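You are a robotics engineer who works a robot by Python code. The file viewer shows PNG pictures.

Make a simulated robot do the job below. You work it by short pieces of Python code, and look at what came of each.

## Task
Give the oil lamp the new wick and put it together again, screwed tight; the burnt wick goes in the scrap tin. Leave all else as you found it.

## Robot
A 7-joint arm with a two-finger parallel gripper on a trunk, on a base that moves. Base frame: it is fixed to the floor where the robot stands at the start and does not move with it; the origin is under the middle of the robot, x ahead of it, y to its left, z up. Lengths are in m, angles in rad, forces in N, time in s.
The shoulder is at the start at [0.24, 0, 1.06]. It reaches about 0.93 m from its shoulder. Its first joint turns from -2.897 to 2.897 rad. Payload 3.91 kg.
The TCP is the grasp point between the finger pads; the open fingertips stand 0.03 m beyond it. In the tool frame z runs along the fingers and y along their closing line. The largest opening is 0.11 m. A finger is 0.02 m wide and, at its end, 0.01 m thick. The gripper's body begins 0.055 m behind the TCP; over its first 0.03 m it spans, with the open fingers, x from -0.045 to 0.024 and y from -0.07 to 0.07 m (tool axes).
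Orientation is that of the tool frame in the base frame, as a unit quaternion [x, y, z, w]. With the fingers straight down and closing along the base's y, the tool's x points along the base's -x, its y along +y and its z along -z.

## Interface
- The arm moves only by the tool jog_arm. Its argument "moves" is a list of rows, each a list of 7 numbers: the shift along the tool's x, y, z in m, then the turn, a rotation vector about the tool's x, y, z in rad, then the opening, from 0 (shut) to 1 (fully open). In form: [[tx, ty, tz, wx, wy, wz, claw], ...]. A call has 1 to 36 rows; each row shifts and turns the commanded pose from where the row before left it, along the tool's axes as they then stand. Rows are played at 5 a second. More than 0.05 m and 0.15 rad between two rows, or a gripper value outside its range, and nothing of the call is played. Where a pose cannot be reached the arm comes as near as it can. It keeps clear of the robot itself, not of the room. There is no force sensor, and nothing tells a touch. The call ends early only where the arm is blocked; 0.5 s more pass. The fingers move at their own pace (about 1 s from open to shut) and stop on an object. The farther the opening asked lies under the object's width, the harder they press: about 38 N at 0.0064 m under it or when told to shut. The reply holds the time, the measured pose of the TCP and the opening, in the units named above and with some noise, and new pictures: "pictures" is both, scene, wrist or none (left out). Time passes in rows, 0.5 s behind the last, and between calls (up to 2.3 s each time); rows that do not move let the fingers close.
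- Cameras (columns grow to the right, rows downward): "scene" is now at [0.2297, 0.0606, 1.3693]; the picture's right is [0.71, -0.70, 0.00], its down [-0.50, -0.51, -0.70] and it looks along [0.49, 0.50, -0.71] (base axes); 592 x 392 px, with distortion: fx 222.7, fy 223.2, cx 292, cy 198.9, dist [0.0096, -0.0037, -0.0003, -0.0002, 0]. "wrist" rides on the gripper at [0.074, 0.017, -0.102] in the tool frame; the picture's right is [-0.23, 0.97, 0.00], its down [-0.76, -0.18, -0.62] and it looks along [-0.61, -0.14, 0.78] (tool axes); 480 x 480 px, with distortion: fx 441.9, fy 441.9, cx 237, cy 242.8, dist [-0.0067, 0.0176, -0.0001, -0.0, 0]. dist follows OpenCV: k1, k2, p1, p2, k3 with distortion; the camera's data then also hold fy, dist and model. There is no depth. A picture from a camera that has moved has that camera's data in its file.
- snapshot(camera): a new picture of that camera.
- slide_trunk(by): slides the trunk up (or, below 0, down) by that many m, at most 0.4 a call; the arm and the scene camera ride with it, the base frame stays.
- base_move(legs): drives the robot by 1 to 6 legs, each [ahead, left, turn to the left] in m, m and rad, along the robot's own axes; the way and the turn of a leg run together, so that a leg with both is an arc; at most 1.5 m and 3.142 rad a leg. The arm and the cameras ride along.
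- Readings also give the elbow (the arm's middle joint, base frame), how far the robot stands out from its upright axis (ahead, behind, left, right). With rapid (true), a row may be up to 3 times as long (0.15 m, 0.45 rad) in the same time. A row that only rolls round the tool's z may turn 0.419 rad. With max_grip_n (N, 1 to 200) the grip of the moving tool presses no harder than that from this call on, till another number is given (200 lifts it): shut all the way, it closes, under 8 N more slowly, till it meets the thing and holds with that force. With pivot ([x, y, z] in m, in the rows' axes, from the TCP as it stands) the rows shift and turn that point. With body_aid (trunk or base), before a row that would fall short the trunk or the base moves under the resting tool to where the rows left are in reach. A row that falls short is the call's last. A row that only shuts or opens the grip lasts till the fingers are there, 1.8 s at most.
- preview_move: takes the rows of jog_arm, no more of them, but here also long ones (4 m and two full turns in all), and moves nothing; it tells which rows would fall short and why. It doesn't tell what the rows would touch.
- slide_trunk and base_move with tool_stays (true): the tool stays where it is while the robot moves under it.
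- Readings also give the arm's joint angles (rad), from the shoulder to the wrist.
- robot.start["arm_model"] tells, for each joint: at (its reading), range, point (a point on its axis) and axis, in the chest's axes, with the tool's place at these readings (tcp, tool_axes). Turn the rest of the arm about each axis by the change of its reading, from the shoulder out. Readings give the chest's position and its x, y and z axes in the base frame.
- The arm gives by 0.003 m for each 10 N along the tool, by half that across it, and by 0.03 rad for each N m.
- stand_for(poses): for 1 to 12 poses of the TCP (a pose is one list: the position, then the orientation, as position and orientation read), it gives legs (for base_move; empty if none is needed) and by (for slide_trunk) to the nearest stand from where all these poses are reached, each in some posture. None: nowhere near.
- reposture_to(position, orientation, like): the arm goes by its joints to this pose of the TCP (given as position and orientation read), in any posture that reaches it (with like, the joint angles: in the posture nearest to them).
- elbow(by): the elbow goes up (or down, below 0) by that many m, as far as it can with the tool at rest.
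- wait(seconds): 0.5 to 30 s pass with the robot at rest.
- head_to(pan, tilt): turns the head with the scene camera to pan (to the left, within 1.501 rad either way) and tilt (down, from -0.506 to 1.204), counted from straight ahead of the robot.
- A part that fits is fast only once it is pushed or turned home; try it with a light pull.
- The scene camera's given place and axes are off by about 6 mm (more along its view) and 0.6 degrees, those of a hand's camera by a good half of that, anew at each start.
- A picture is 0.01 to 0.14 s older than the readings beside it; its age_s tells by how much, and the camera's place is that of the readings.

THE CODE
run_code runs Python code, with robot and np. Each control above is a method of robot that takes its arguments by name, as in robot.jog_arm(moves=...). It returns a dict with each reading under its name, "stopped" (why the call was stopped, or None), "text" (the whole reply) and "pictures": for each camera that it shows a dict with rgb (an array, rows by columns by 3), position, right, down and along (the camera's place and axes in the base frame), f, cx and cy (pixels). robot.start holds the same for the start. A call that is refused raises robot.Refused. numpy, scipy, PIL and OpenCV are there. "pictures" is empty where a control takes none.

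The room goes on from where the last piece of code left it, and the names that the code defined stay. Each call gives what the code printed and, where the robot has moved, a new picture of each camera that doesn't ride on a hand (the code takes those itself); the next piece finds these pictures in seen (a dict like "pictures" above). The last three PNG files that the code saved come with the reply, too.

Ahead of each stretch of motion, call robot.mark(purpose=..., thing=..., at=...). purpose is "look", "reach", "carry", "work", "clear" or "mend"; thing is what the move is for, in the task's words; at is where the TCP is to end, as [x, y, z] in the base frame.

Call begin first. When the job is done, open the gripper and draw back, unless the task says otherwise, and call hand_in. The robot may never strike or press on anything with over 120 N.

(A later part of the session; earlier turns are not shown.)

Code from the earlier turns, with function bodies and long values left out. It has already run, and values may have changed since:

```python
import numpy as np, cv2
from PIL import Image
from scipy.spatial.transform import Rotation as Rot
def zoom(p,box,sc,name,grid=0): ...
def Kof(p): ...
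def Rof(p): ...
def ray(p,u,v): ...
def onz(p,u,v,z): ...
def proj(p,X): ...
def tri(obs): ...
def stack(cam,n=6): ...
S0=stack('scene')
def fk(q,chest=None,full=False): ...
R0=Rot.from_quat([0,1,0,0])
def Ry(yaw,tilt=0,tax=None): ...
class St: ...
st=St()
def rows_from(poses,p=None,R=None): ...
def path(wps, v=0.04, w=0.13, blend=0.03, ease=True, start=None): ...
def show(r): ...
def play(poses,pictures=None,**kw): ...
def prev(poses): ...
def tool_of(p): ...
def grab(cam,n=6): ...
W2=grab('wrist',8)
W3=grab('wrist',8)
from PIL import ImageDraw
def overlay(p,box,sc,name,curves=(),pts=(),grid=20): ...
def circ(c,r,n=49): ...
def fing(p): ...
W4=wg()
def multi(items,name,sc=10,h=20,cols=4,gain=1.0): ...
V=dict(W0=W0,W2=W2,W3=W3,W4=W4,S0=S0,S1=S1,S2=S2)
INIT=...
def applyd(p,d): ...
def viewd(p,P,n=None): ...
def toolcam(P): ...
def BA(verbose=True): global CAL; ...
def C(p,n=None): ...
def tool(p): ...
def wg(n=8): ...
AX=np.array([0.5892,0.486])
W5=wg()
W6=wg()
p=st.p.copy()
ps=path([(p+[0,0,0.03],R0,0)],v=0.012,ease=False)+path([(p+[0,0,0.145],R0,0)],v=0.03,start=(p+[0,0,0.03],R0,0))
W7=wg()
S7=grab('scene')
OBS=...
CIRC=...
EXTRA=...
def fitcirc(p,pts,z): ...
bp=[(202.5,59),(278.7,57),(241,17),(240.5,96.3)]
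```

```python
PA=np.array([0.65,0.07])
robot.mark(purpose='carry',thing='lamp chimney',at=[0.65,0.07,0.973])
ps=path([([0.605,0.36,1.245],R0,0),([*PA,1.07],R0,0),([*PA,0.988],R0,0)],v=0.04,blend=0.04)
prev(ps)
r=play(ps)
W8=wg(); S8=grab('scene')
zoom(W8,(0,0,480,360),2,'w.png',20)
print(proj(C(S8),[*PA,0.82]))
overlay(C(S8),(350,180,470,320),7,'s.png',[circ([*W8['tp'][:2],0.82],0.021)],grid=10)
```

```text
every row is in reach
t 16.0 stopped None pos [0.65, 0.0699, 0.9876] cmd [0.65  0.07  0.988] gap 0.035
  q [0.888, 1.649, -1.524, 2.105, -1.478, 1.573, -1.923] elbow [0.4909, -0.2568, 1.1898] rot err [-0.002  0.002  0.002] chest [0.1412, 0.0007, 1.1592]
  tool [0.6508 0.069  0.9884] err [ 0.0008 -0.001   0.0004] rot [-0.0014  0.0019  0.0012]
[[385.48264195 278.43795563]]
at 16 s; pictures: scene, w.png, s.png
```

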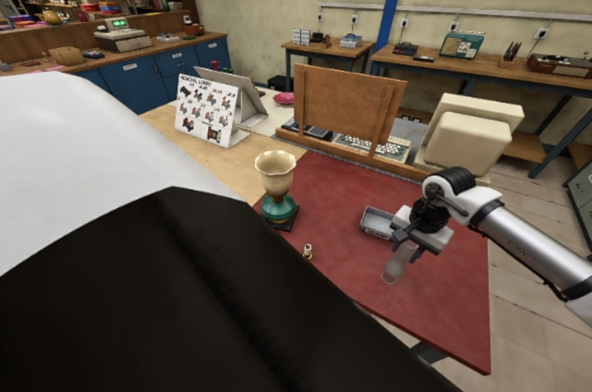

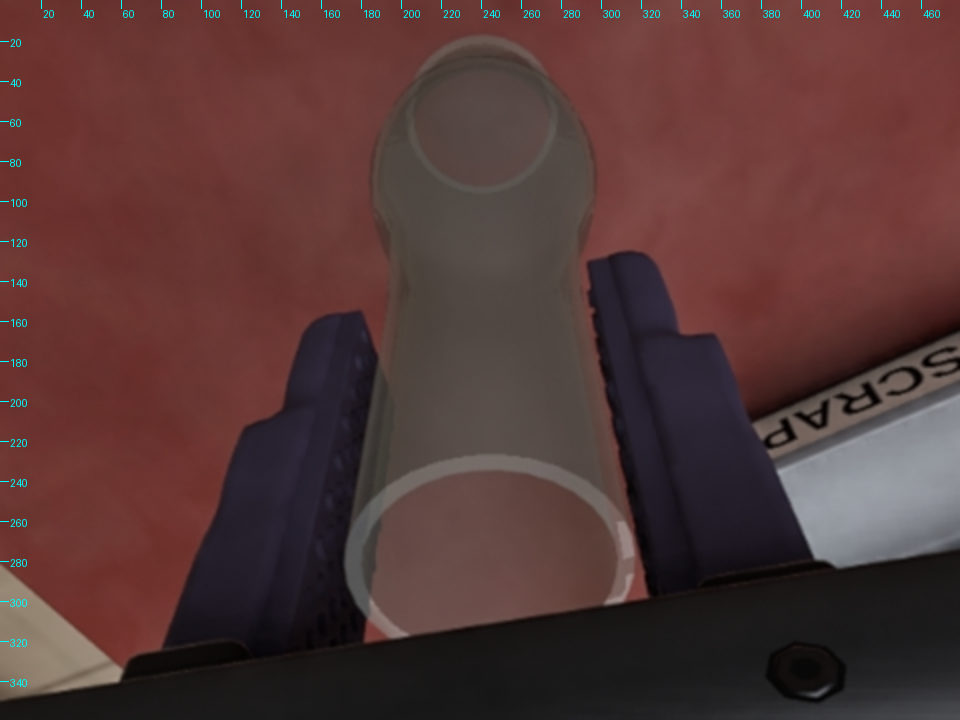

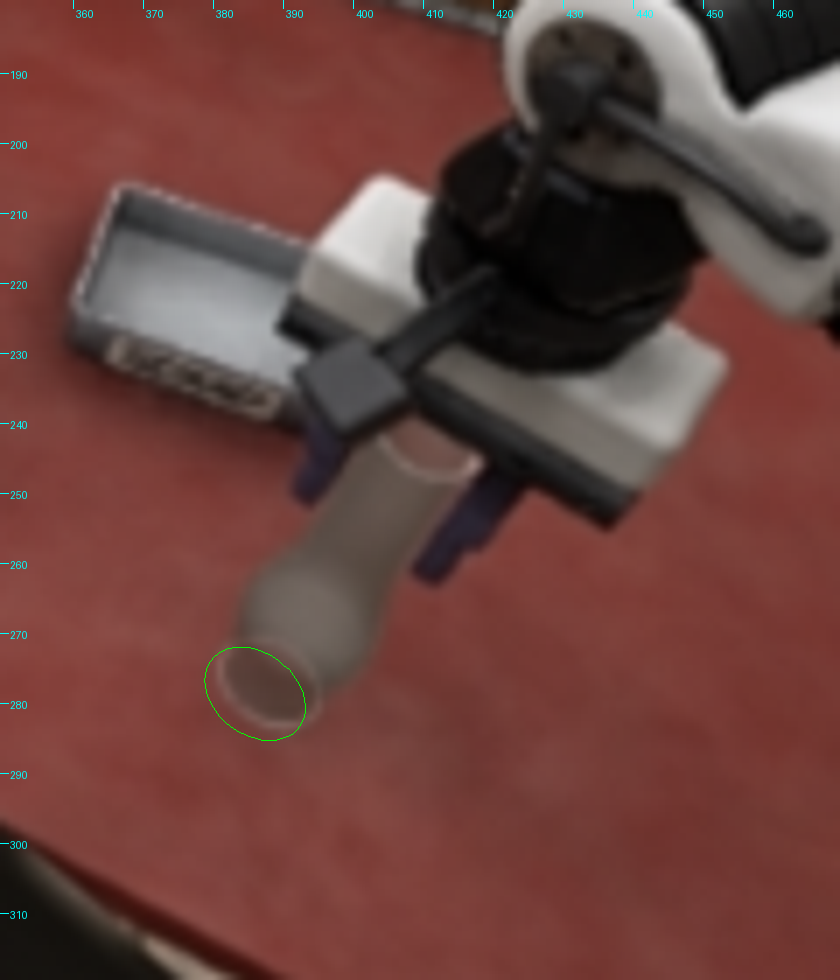

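```python
r=play(path([([*PA,0.970],R0,0)],v=0.006))
W9=wg()
zoom(W9,(140,0,340,330),3,'w.png',20)
def shift(a,b,box):
    x0,y0,x1,y1=box
    A=cv2.cvtColor(a['rgb'],cv2.COLOR_RGB2GRAY).astype(np.float32); B=cv2.cvtColor(b['rgb'],cv2.COLOR_RGB2GRAY).astype(np.float32)
    m=12; res=cv2.matchTemplate(B[max(y0-m,0):y1+m,max(x0-m,0):x1+m],A[y0:y1,x0:x1],cv2.TM_CCOEFF_NORMED)
    _,mx,_,(x,y)=cv2.minMaxLoc(res)
    def sub(f,i): 
        return 0 if i in(0,len(f)-1) else 0.5*(f[i-1]-f[i+1])/(f[i-1]-2*f[i]+f[i+1])
    return round(x+sub(res[y],x)-(x0-max(x0-m,0)),2),round(y+sub(res[:,x],y)-(y0-max(y0-m,0)),2),round(mx,3)
print(shift(W8,W9,(205,215,285,255)),shift(W8,W9,(200,12,280,100)))
```

```text
t 17.4 stopped None pos [0.6503, 0.0688, 0.9741] cmd [0.65 0.07 0.97] gap 0.035
  q [0.885, 1.635, -1.553, 2.105, -1.508, 1.559, -1.922] elbow [0.4937, -0.2562, 1.1817] rot err [-0.004  0.002  0.002] chest [0.1406, 0.0006, 1.1594]
  tool [0.6503 0.0692 0.9742] err [ 0.0003 -0.0008  0.0042] rot [-0.0046  0.0012  0.0021]
(np.float32(0.13), np.float32(0.81), 0.984) (np.float32(-0.35), np.float32(-0.68), 0.88)
at 17 s; pictures: scene, w.png
```

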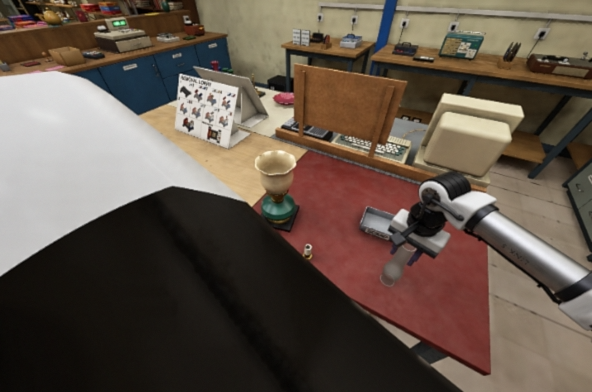

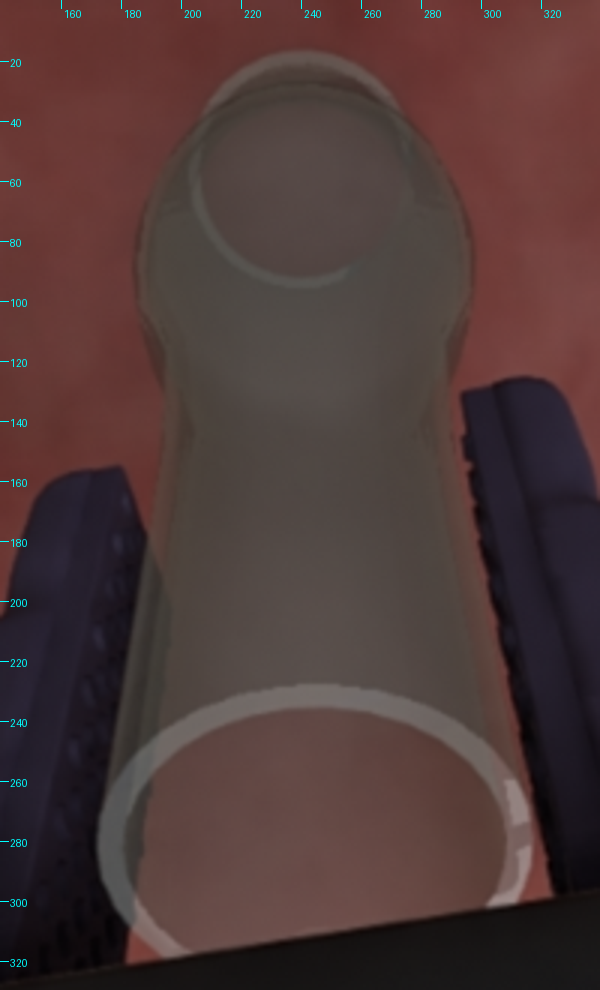

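```python
CH_PARK=(W9['tp'].copy(),W9['tR'])
AX=CAL['post'][:2].copy()
S9=grab('scene',12)
def rz(p,uvs,zs):
    pass
# rim points
rim={'W3':[(169.5,171),(195,108),(286,72.5),(362,110),(375.5,179),(334,236),(263,256.5),(197,230)],
'W2':[(236.3,245),(264,194),(331,177),(390,202),(398,247),(358,291),(296,303),(253,286)]}
for a,b in zip(rim['W3'],rim['W2']):
    X,e=tri([(C(W3,'W3'),*a),(C(W2,'W2'),*b)]); d=X[:2]-AX
    print(X.round(4),np.linalg.norm(d).round(4),np.degrees(np.arctan2(d[1],d[0])).round(0),e)
prof=[(0.957,0.030),(0.975,0.040),(1.0,0.050),(1.02,0.052),(1.045,0.050),(1.068,0.062)]
cs=[circ([*AX,z],r_) for z,r_ in prof]
overlay(C(S9),(245,140,305,235),12,'s.png',[],grid=5)
overlay(C(W2,'W2'),(225,120,410,310),5,'w.png',cs,grid=10)
zoom(W5,(40,0,440,300),3,'w2.png',20)
```

```text
[0.5674 0.4259 1.0773] 0.0642 -110.0 [array([-0.7,  0.7]), array([ 0.6, -0.5])]
[0.537  0.4518 1.0636] 0.0627 -147.0 [array([ 2.9, -2.6]), array([-2.3,  2. ])]
[0.5278 0.5034 1.0709] 0.064 164.0 [array([-0.8,  0.4]), array([ 0.6, -0.2])]
[0.5555 0.5417 1.0752] 0.0651 121.0 [array([ 0.7, -0.3]), array([-0.6,  0.2])]
[0.6056 0.5489 1.0685] 0.0648 75.0 [array([ 0.8, -0.3]), array([-0.7,  0.3])]
[0.6404 0.5163 1.0754] 0.0592 31.0 [array([-2.8,  1.2]), array([ 2.3, -0.9])]
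[0.6728 0.4621 1.0463] 0.0868 -16.0 [array([-2.9,  2.1]), array([ 2.4, -1.6])]
[0.6145 0.4293 1.0759] 0.0621 -66.0 [array([-0.6,  0.6]), array([ 0.5, -0.4])]
at 17 s; pictures: s.png, w.png, w2.png
```

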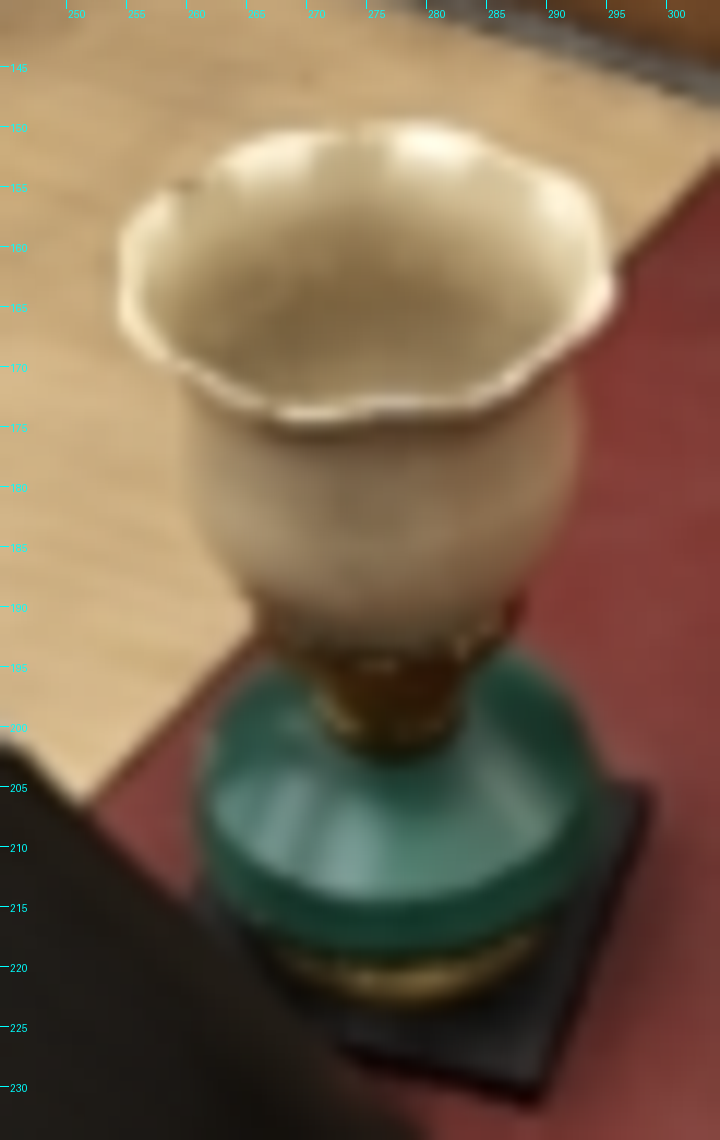

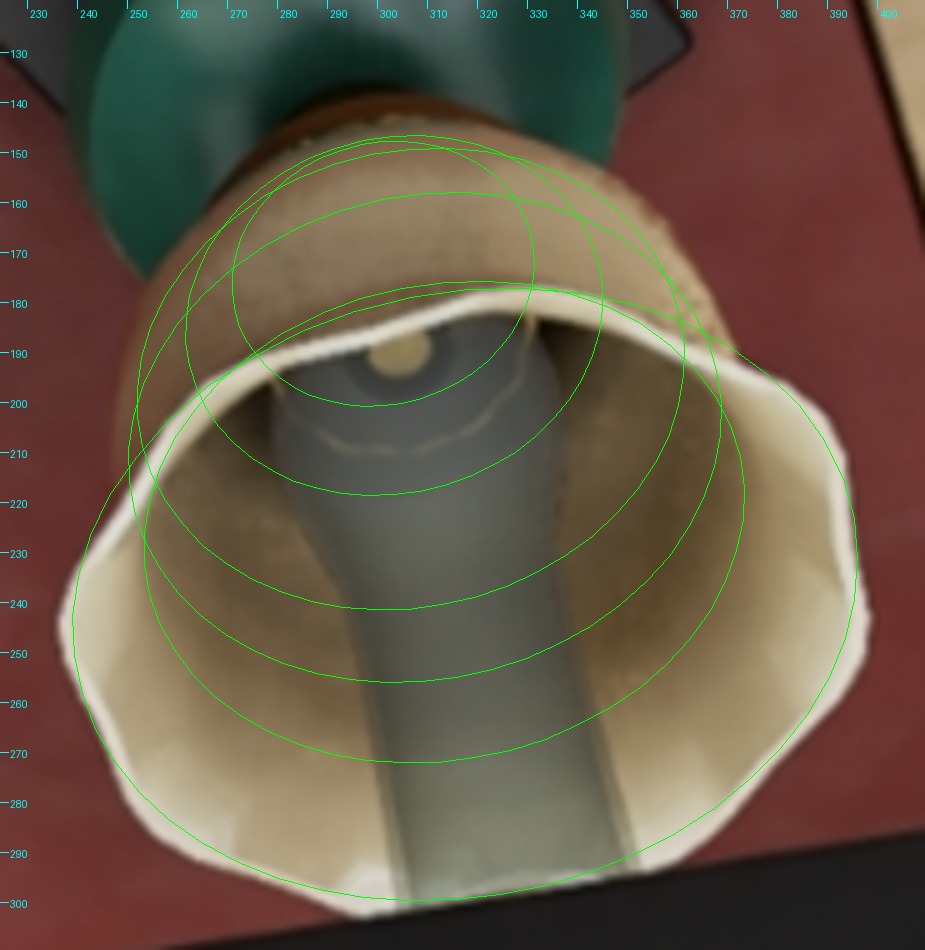

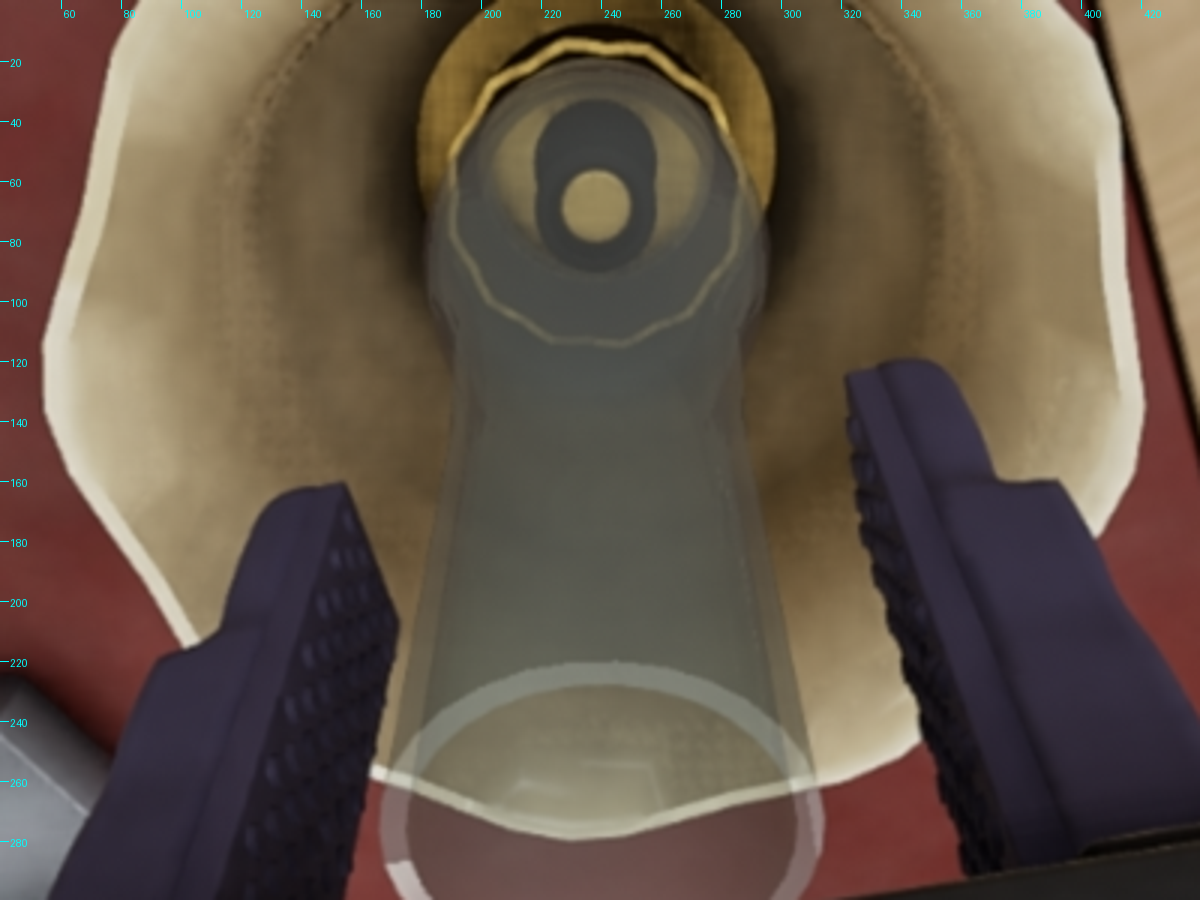

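```python
import importlib.util; print(importlib.util.find_spec('matplotlib'))
def hyper(items,name,zr=(0.93,1.09),rr=(0.0,0.08),sc=7000,ax=None):
    ax=AX if ax is None else ax
    Wd=int((rr[1]-rr[0])*sc);H=int((zr[1]-zr[0])*sc); im=Image.new('RGB',(Wd,H),'white'); d=ImageDraw.Draw(im)
    f=lambda r_,z:((r_-rr[0])*sc,(zr[1]-z)*sc)
    for z in np.arange(zr[0],zr[1],0.01): d.line([f(rr[0],z),f(rr[1],z)],fill=(220,220,220)); d.text(f(rr[0],z),f'{z:.2f}',fill='black')
    for r_ in np.arange(rr[0],rr[1],0.005): d.line([f(r_,zr[0]),f(r_,zr[1])],fill=(220,220,220)); d.text(f(r_,zr[1]),f'{r_*1000:.0f}',fill='black')
    for p,pts,col in items:
        for u,v in pts:
            zs=np.linspace(*zr,60); d.line([f(np.linalg.norm(onz(p,u,v,z)[:2]-ax),z) for z in zs],fill=col)
    im.save(name)
hyper([(C(W2,'W2'),[(247,212),(247.5,198),(250,185),(254,175.5),(260,166),(266,160),(345,153),(355,159),(362,168),(367,178),(372,190)],'red'),
(C(W3,'W3'),[(201,98),(210,82),(225,67),(245,58),(268,54.5),(290,58),(310,67),(325,80),(336,94)],'blue'),
(C(W3,'W3'),[(270,86.5),(285,86.7),(300,88.5)],'cyan'),
(C(S9),[(259.7,176),(260,182),(262,186),(265.5,190),(292.8,175),(292.3,181),(290.5,185),(287.5,189)],'green')],'h.png')
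zoom(W3,(165,45,385,135),6,'w.png',10)
```

```text
None
at 17 s; pictures: h.png, w.png
```

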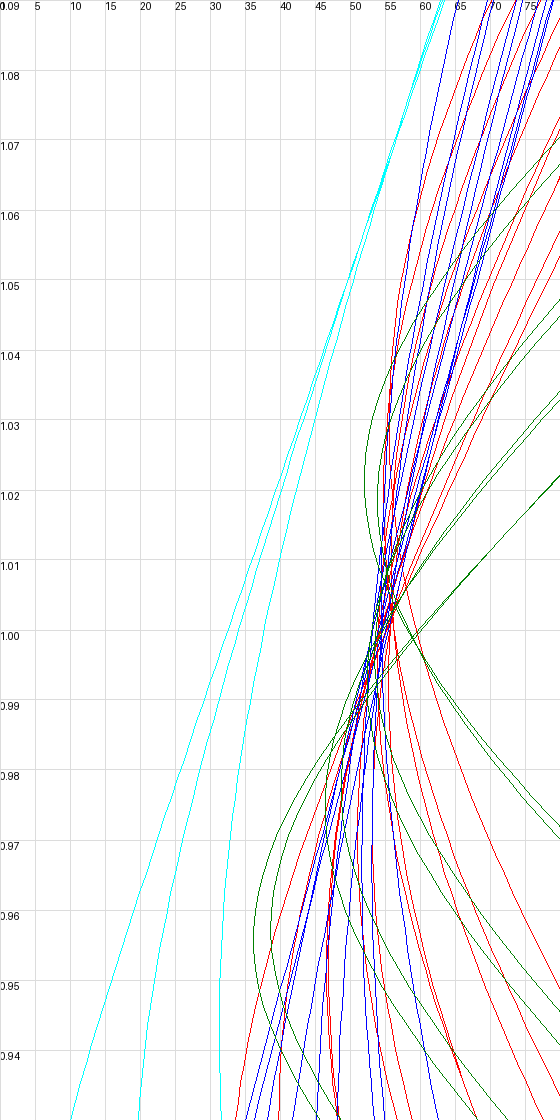

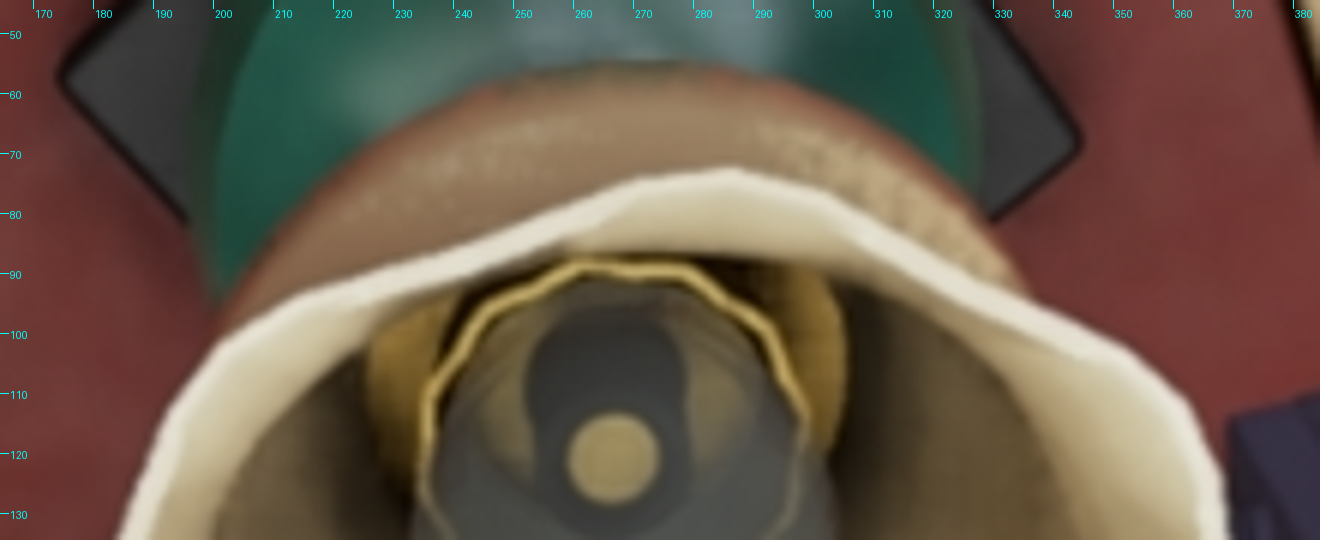

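```python
robot.mark(purpose='clear',thing='lamp chimney',at=[0.65,0.07,1.05])
p=np.array([*PA,0.973])
r=play([(p,R0,0.1),(p,R0,0.52),(p,R0,0.52),(p,R0,0.52)]+path([([*PA,1.055],R0,0.52)],v=0.03,start=(p,R0,0.52)))
W10=wg()
ang=np.radians(-87.5); er=np.array([np.cos(ang),np.sin(ang),0])
RS=Rot.from_euler('z',np.radians(2.5))*Rot.from_euler('x',np.radians(4.5))*R0
PS=np.array([*AX,1.042])+0.053*er
zS=RS.apply([0,0,1])
robot.mark(purpose='reach',thing='lamp shade',at=PS.round(3).tolist())
ps=path([([0.61,0.33,1.135],RS,0.36),(PS-0.075*zS+[-0.001,-0.001,0],RS,0.36)],blend=0.03)
r=play(ps)
W11=wg(); S11=grab('scene')
overlay(C(W11),(0,0,480,360),2,'w.png',fing(W11)+[circ([*AX,1.071],0.061)],[CAL['post']])
overlay(C(W10),(0,0,480,360),2,'w2.png',[circ([*CH_PARK[0][:2],0.9742+0.025],0.0171)])
```

```text
t 20.0 stopped None pos [0.6522, 0.0704, 1.056] cmd [0.65  0.07  1.055] gap 0.0574
  q [0.881, 1.735, -1.388, 2.066, -1.34, 1.655, -1.934] elbow [0.4929, -0.2486, 1.2266] rot err [-0.002  0.002  0.002] chest [0.1412, 0.0007, 1.1591]
  tool [0.6508 0.0706 1.0564] err [0.0008 0.0006 0.0014] rot [-0.0043  0.0017  0.003 ]
t 23.1 stopped None pos [0.5928, 0.4264, 1.116] cmd [0.591  0.4264 1.1168] gap 0.0436
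  q [-0.049, 1.873, -1.463, 1.55, -1.274, 1.602, -1.553] elbow [0.5804, 0.0507, 1.2674] rot err [-0.0004 -0.0037  0.0003] chest [0.1411, 0.0007, 1.1592]
  tool [0.5906 0.4254 1.1157] err [-0.0003 -0.0009 -0.001 ] rot [ 0.0013 -0.0036 -0.0009]
at 23 s; pictures: scene, w.png, w2.png
```

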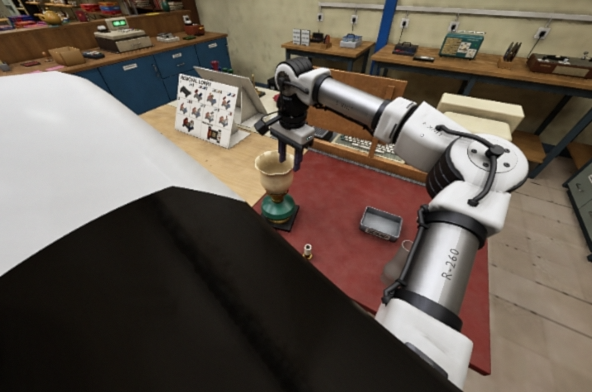

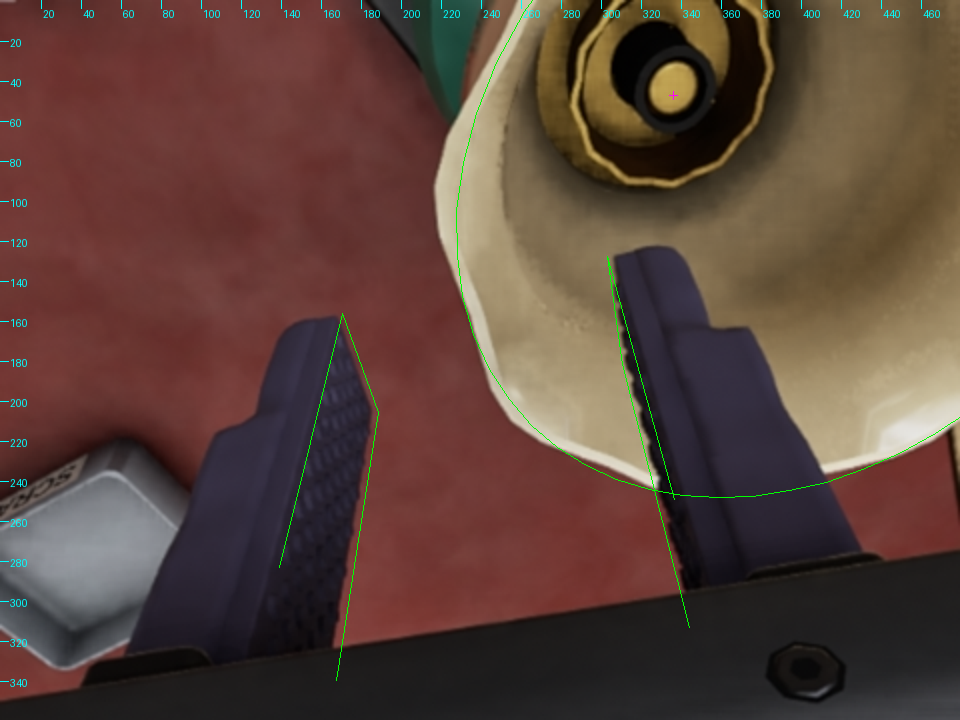

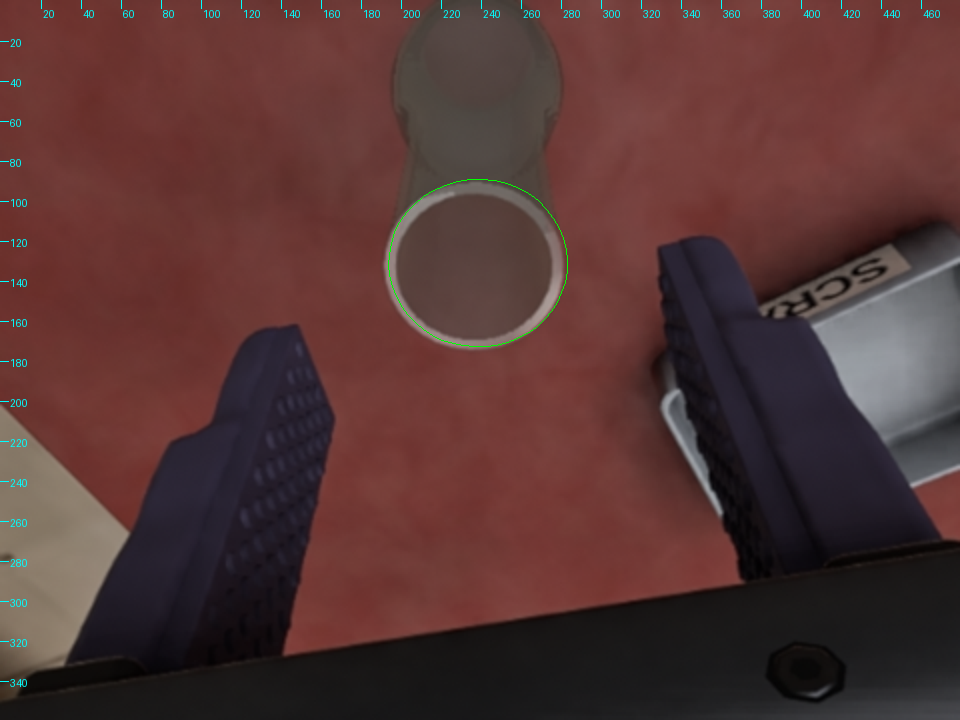

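```python
P=PS+[-0.001,0,0]
r=play(path([(P,RS,0.30)],v=0.025))
W12=wg()
r=play([(P,RS,0.18),(P,RS,0.13),(P,RS,0.0),(P,RS,0.0),(P,RS,0.0),(P,RS,0.0)],max_grip_n=22)
W13=wg(); S13=grab('scene')
overlay(C(W12),(120,0,480,360),2,'w.png',fing(W12),[CAL['post']])
overlay(C(W13),(120,0,480,360),2,'w2.png',fing(W13),[CAL['post']])
overlay(C(S13),(245,120,315,235),9,'s.png',[],grid=5)
```

```text
t 24.7 stopped None pos [0.5915, 0.4322, 1.0429] cmd [0.5907 0.4332 1.042 ] gap 0.0385
  q [-0.056, 1.784, -1.553, 1.602, -1.365, 1.503, -1.524] elbow [0.5884, 0.0552, 1.2353] rot err [-0.0024 -0.0038  0.0003] chest [0.1411, 0.0007, 1.1592]
  tool [0.5907 0.4316 1.042 ] err [-0.0001 -0.0017 -0.    ] rot [-0.0004 -0.0016  0.0005]
t 27.1 stopped None pos [0.5908, 0.4328, 1.0434] cmd [0.5907 0.4332 1.042 ] gap 0.0107
  q [-0.049, 1.78, -1.548, 1.607, -1.367, 1.494, -1.527] elbow [0.5886, 0.0548, 1.2358] rot err [ 0.0135 -0.0015  0.0023] chest [0.141, 0.0008, 1.1592]
  tool [0.5906 0.4322 1.0441] err [-0.0001 -0.001   0.0021] rot [ 0.0146 -0.      0.0023]
at 27 s; pictures: scene, w.png, w2.png, s.png
```

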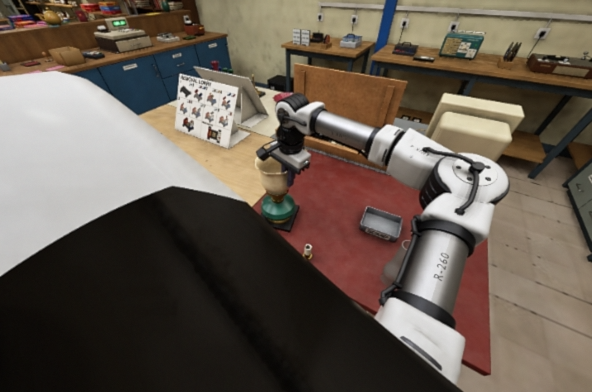

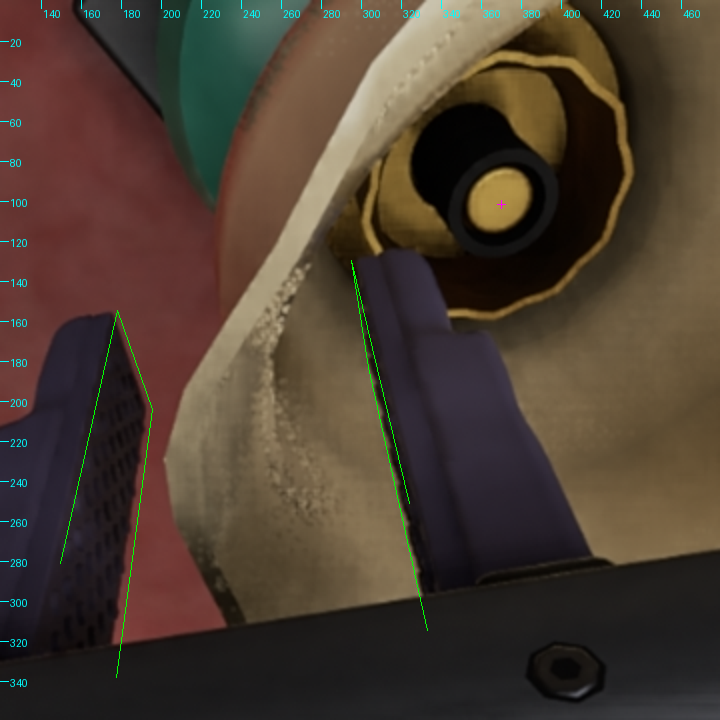

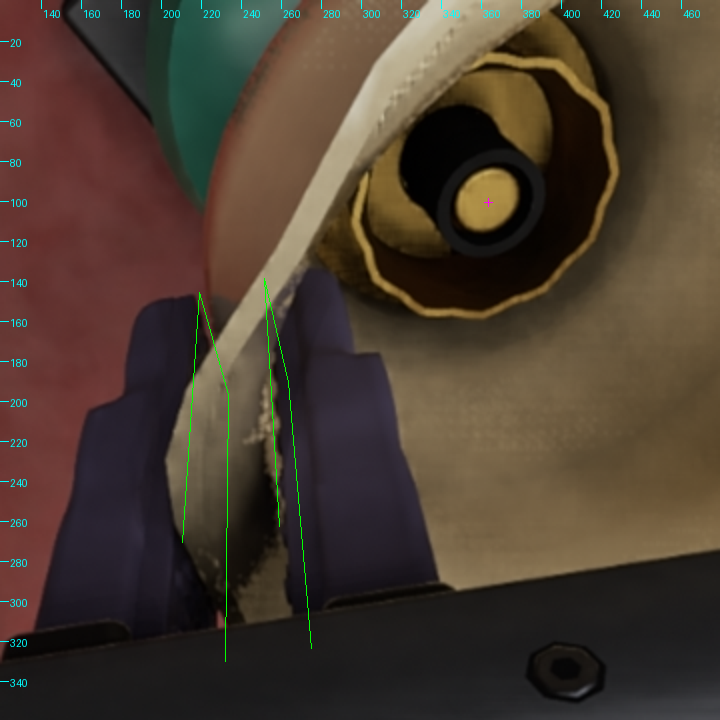

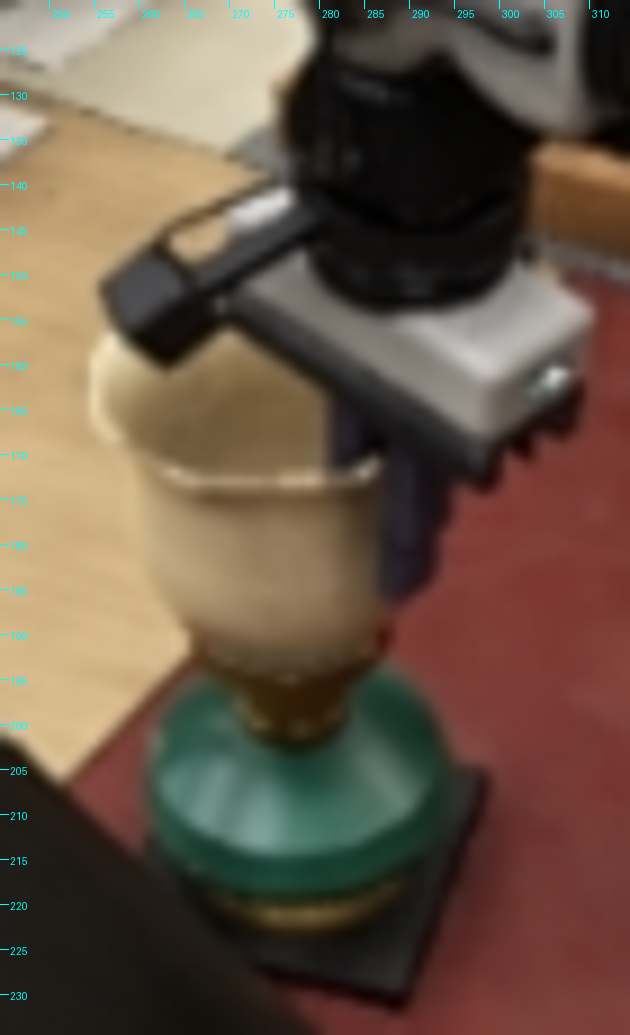

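```python
PB=np.array([0.725,0.385])
RS2=Rot.from_euler('x',0.032)*RS
robot.mark(purpose='carry',thing='lamp shade',at=[0.727,0.332,0.905])
p1=P+[0,-0.0012,0.004]
ps=[(P+[0,-0.0006,0.001],Rot.from_euler('x',0.016)*RS,0),(p1,RS2,0)]+path([(p1+[0,0,0.056],RS2,0)],v=0.014,start=(p1,RS2,0))
r=play(ps)
W14=wg(); S14=grab('scene',10)
overlay(C(W14),(120,0,480,360),2,'w2.png',fing(W14),[CAL['post']])
overlay(C(S14),(245,110,315,235),9,'s.png',[],grid=5)
```

```text
t 29.0 stopped None pos [0.5896, 0.4333, 1.1026] cmd [0.5907 0.432  1.102 ] gap 0.0103
  q [-0.051, 1.85, -1.47, 1.569, -1.299, 1.562, -1.543] elbow [0.5833, 0.0522, 1.2632] rot err [-0.0044 -0.0032  0.0022] chest [0.1412, 0.0008, 1.1591]
  tool [0.5893 0.4326 1.103 ] err [-0.0014  0.0006  0.001 ] rot [-0.003  -0.0019  0.0032]
at 29 s; pictures: scene, w2.png, s.png
```

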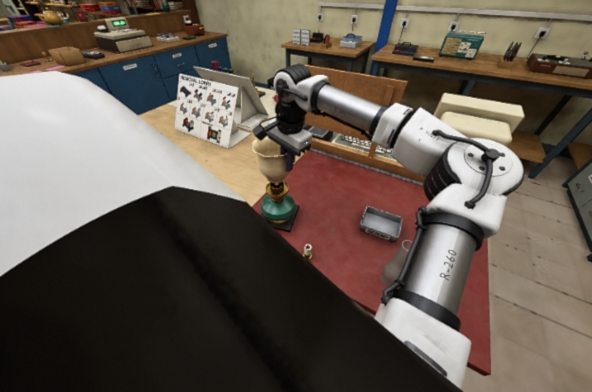

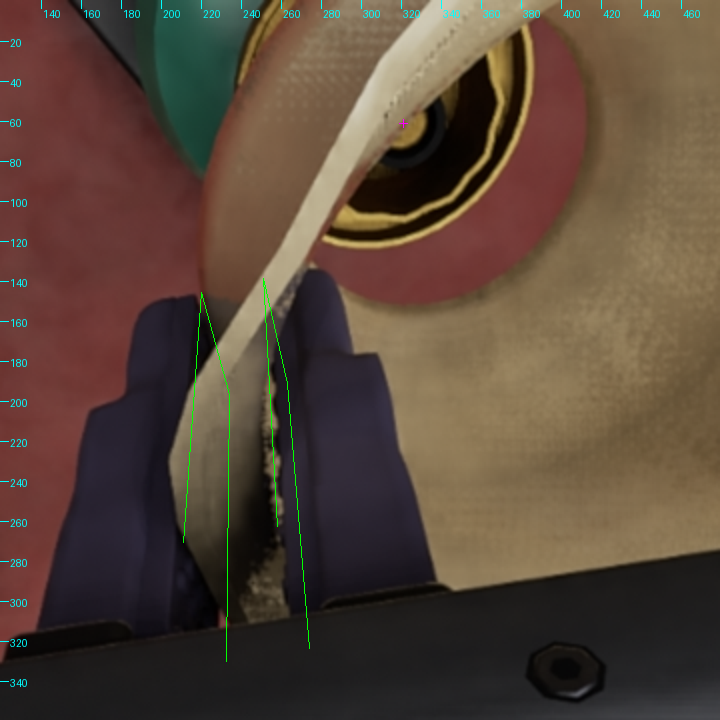

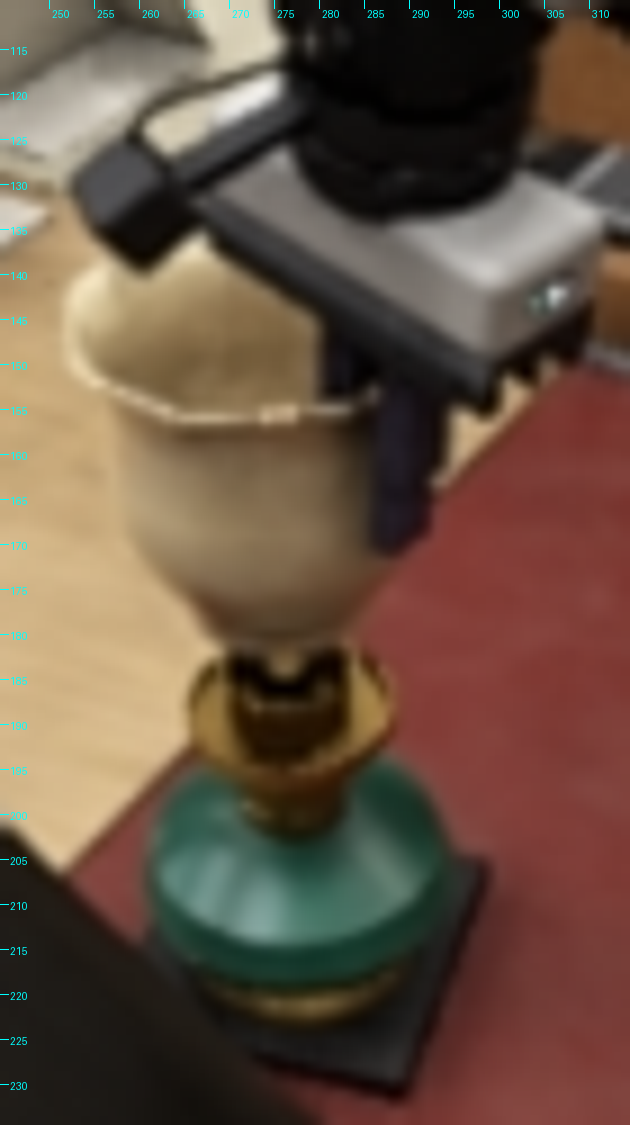

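```python
def edgefit(p,cuv,r0,r1,angs,chan=lambda a:a.mean(-1),sign=0):
    from scipy.ndimage import map_coordinates, gaussian_filter
    g=gaussian_filter(chan(p['rgb'].astype(float)),0.7); out=[]
    rs=np.arange(r0,r1,0.2)
    for a in np.radians(angs):
        pr=map_coordinates(g,[cuv[1]+rs*np.sin(a),cuv[0]+rs*np.cos(a)],order=1); d=np.gradient(pr)
        i=np.argmax(np.abs(d) if sign==0 else d*sign); out.append((cuv[0]+rs[i]*np.cos(a),cuv[1]+rs[i]*np.sin(a)))
    return out
yb=lambda a:(a[...,1]-a[...,2])
e5=edgefit(W5,(238,48),54,66,[170,180,195,210,225,315,330,345,0,10],yb,-1)
for z in [0.945,0.95,0.955,0.96]: print('W5',z,fitcirc(C(W5,'W5'),e5,z))
e11=edgefit(W11,(322,35),48,62,[150,165,180,195,205],yb,-1); 
rg=lambda a:(a[...,0]-a[...,1])
e14=edgefit(W14,(330,65),76,96,[-30,-15,0,15,30,45,60,75,90,105],rg,-1)
print(np.round(e14,1))
dz=W14['tp'][2]-W12['tp'][2]
for z in [0.945,0.95,0.955,0.96]: print('W14',z,fitcirc(C(W14),e14,z+dz))
print('AX',AX,'tcp',W14['tp'],W12['tp'])
for uv12,uv14 in [((201,228),(203.5,228)),((307,30),(309,30))]:
    print(onz(C(W12),*uv12,1.071)-W12['tp'],onz(C(W14),*uv14,1.071+dz)-W14['tp'])
print(shift(W12,W14,(300,12,345,45)),shift(W13,W14,(300,12,345,45)))
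im=np.concatenate([W12['rgb'][:320,150:450],W14['rgb'][:320,150:450]],1); Image.fromarray(im).resize((1500,800),Image.BICUBIC).save('w.png')
```

```text
W5 0.945 (array([0.59416841, 0.48509609]), np.float64(0.03457502937956565))
W5 0.95 (array([0.59279018, 0.48539417]), np.float64(0.03393032368441348))
W5 0.955 (array([0.59141195, 0.48569225]), np.float64(0.03328561798927094))
W5 0.96 (array([0.59003372, 0.48599033]), np.float64(0.0326409122941148))
[[402.9  22.9]
 [410.8  43.4]
 [412.8  65. ]
 [408.4  86. ]
 [399.8 105.3]
 [387.1 122.1]
 [371.1 136.2]
 [351.8 146.3]
 [330.  151.6]
 [307.3 149.8]]
W14 0.945 (array([0.59207351, 0.48712282]), np.float64(0.03490918114857249))
W14 0.95 (array([0.59019381, 0.48576556]), np.float64(0.034031206055852706))
W14 0.955 (array([0.5883141, 0.4844083]), np.float64(0.03315323096312338))
W14 0.96 (array([0.5864344 , 0.48305104]), np.float64(0.03227525587040782))
AX [0.58940886 0.48618444] tcp [0.58929507 0.43259243 1.10297165] [0.59065557 0.43156551 1.0419882 ]
[-0.02099224 -0.00753905  0.0290118 ] [-0.02101685 -0.00793406  0.0290118 ]
[-0.05358348  0.01693634  0.0290118 ] [-0.05345342  0.01633541  0.0290118 ]
(np.float32(4.12), np.float32(-1.82), 0.951) (np.float32(1.92), np.float32(-1.06), 0.978)
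at 29 s; pictures: w.png
```

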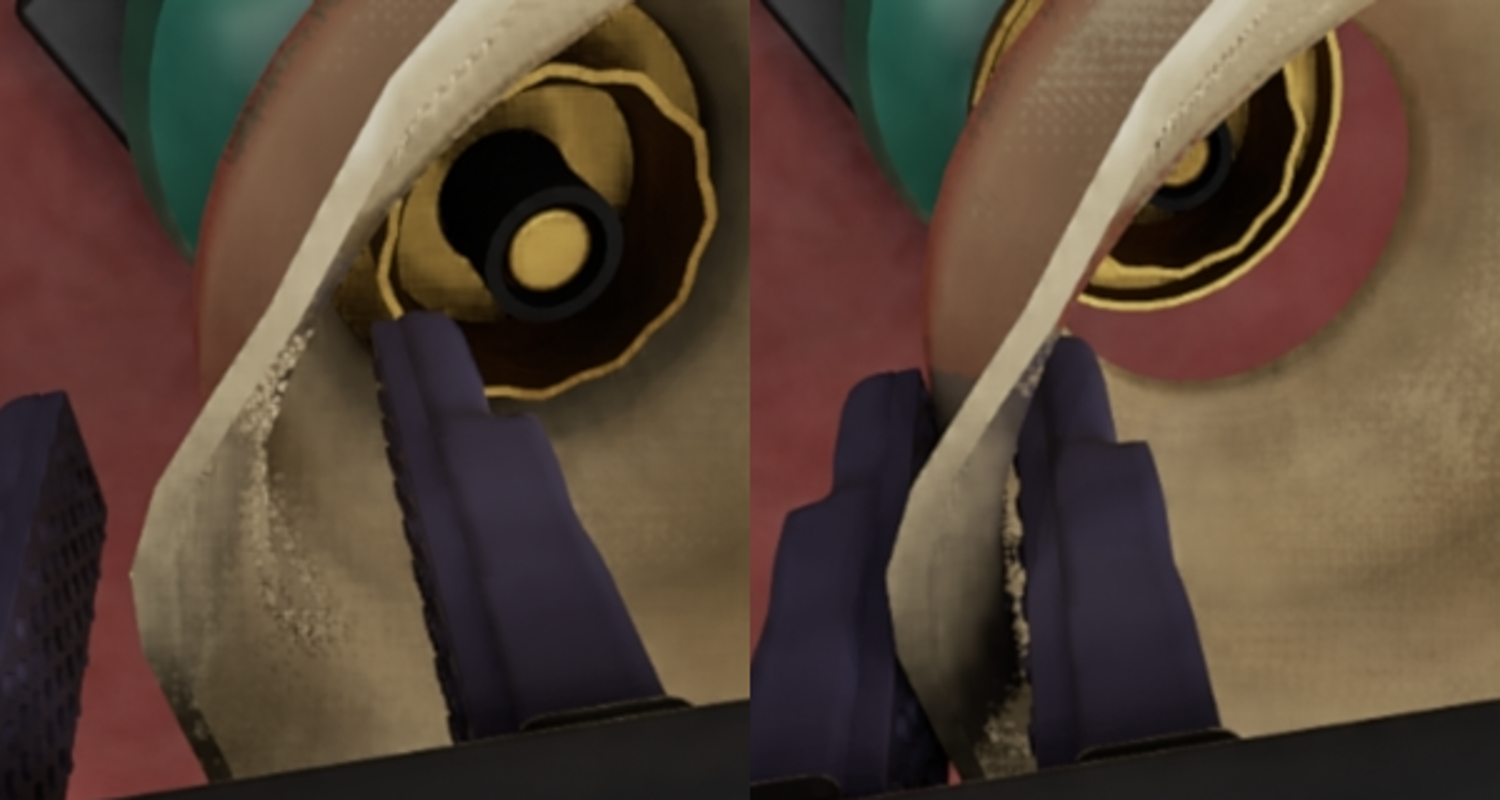

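```python
RS3=Rot.from_euler('x',0.054)*RS
PT=np.array([0.727,0.332])
ps=path([([0.715,0.340,1.095],RS3,0),([*PT,1.02],RS3,0),([*PT,0.917],RS3,0)],v=0.035,blend=0.03)
prev(ps)
ps+=path([([*PT,0.903],RS3,0)],v=0.005,ease=False,start=ps[-1])
r=play(ps)
W15=wg(); S15=grab('scene',10)
overlay(C(W15),(120,0,480,360),2,'w2.png',[])
print(shift(W14,W15,(300,12,345,45)))
overlay(C(S15),(280,150,400,260),8,'s.png',[circ([*PB,0.821],0.036)],grid=10)
```

```text
every row is in reach
t 32.4 stopped None pos [0.7271, 0.3332, 0.9035] cmd [0.727 0.332 0.903] gap 0.0103
  q [0.183, 1.548, -1.682, 1.487, -1.545, 1.328, -1.885] elbow [0.6018, -0.0323, 1.1451] rot err [ 0.0057 -0.0003 -0.0016] chest [0.1411, 0.0007, 1.1592]
  tool [0.727  0.3325 0.9038] err [-0.      0.0005  0.0008] rot [ 0.003   0.001  -0.0025]
(np.float32(-0.03), np.float32(-0.02), 0.988)
at 32 s; pictures: scene, w2.png, s.png
```

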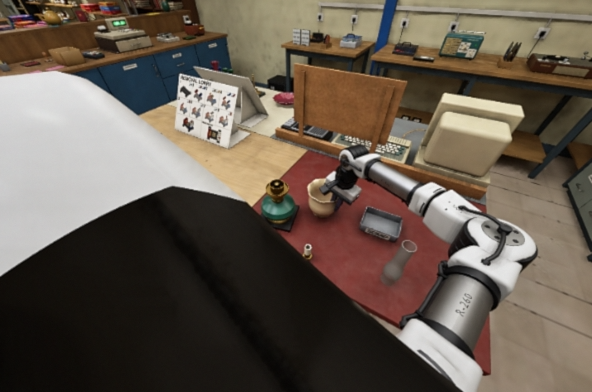

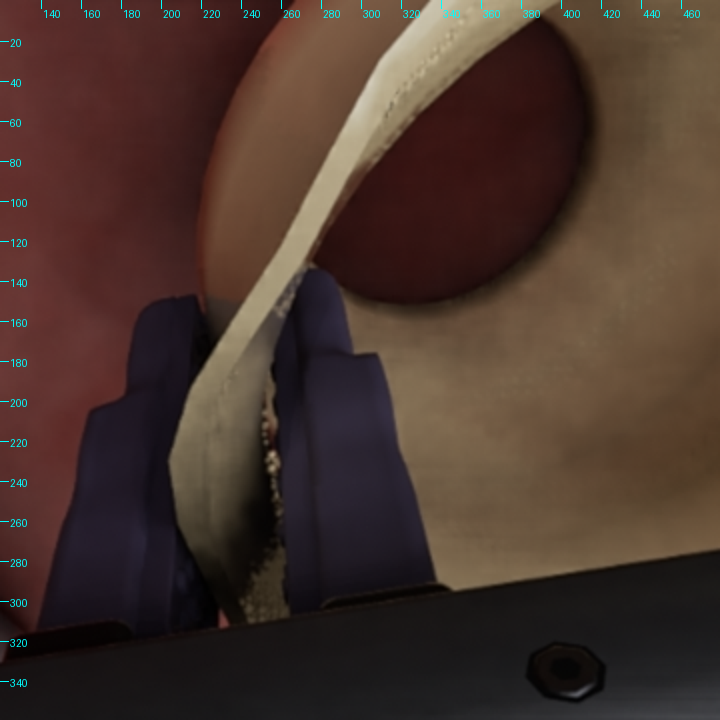

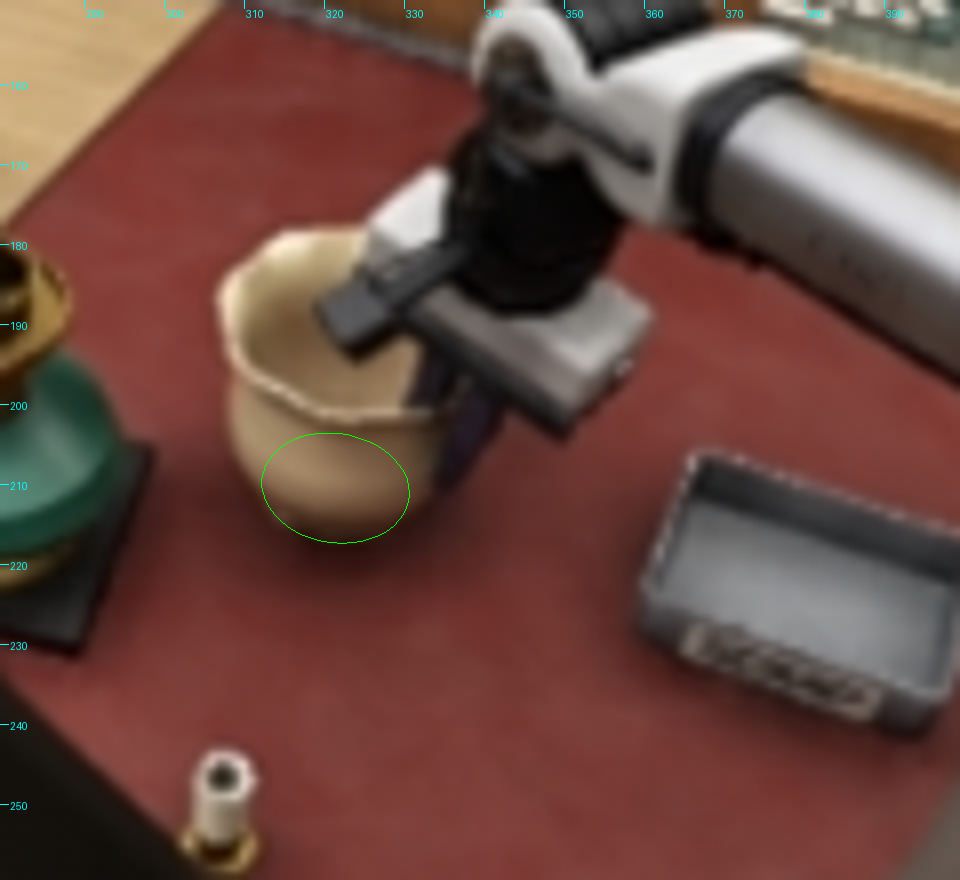

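```python
r=play([([*PT,0.9015],RS3,0),([*PT,0.900],RS3,0)])
W16=wg()
print(shift(W15,W16,(300,12,345,45)))
zoom(W16,(120,0,480,360),2,'w2.png',20)
```

```text
t 32.9 stopped None pos [0.7271, 0.333, 0.9034] cmd [0.727 0.332 0.9  ] gap 0.0103
  q [0.185, 1.546, -1.682, 1.487, -1.546, 1.326, -1.885] elbow [0.6021, -0.0317, 1.1454] rot err [ 0.0077 -0.0003 -0.0016] chest [0.1408, 0.0006, 1.1593]
  tool [0.7278 0.3314 0.9031] err [ 0.0008 -0.0006  0.0031] rot [ 0.006   0.0001 -0.0024]
(np.float32(-0.01), np.float32(0.01), 0.997)
at 33 s; pictures: scene, w2.png
```

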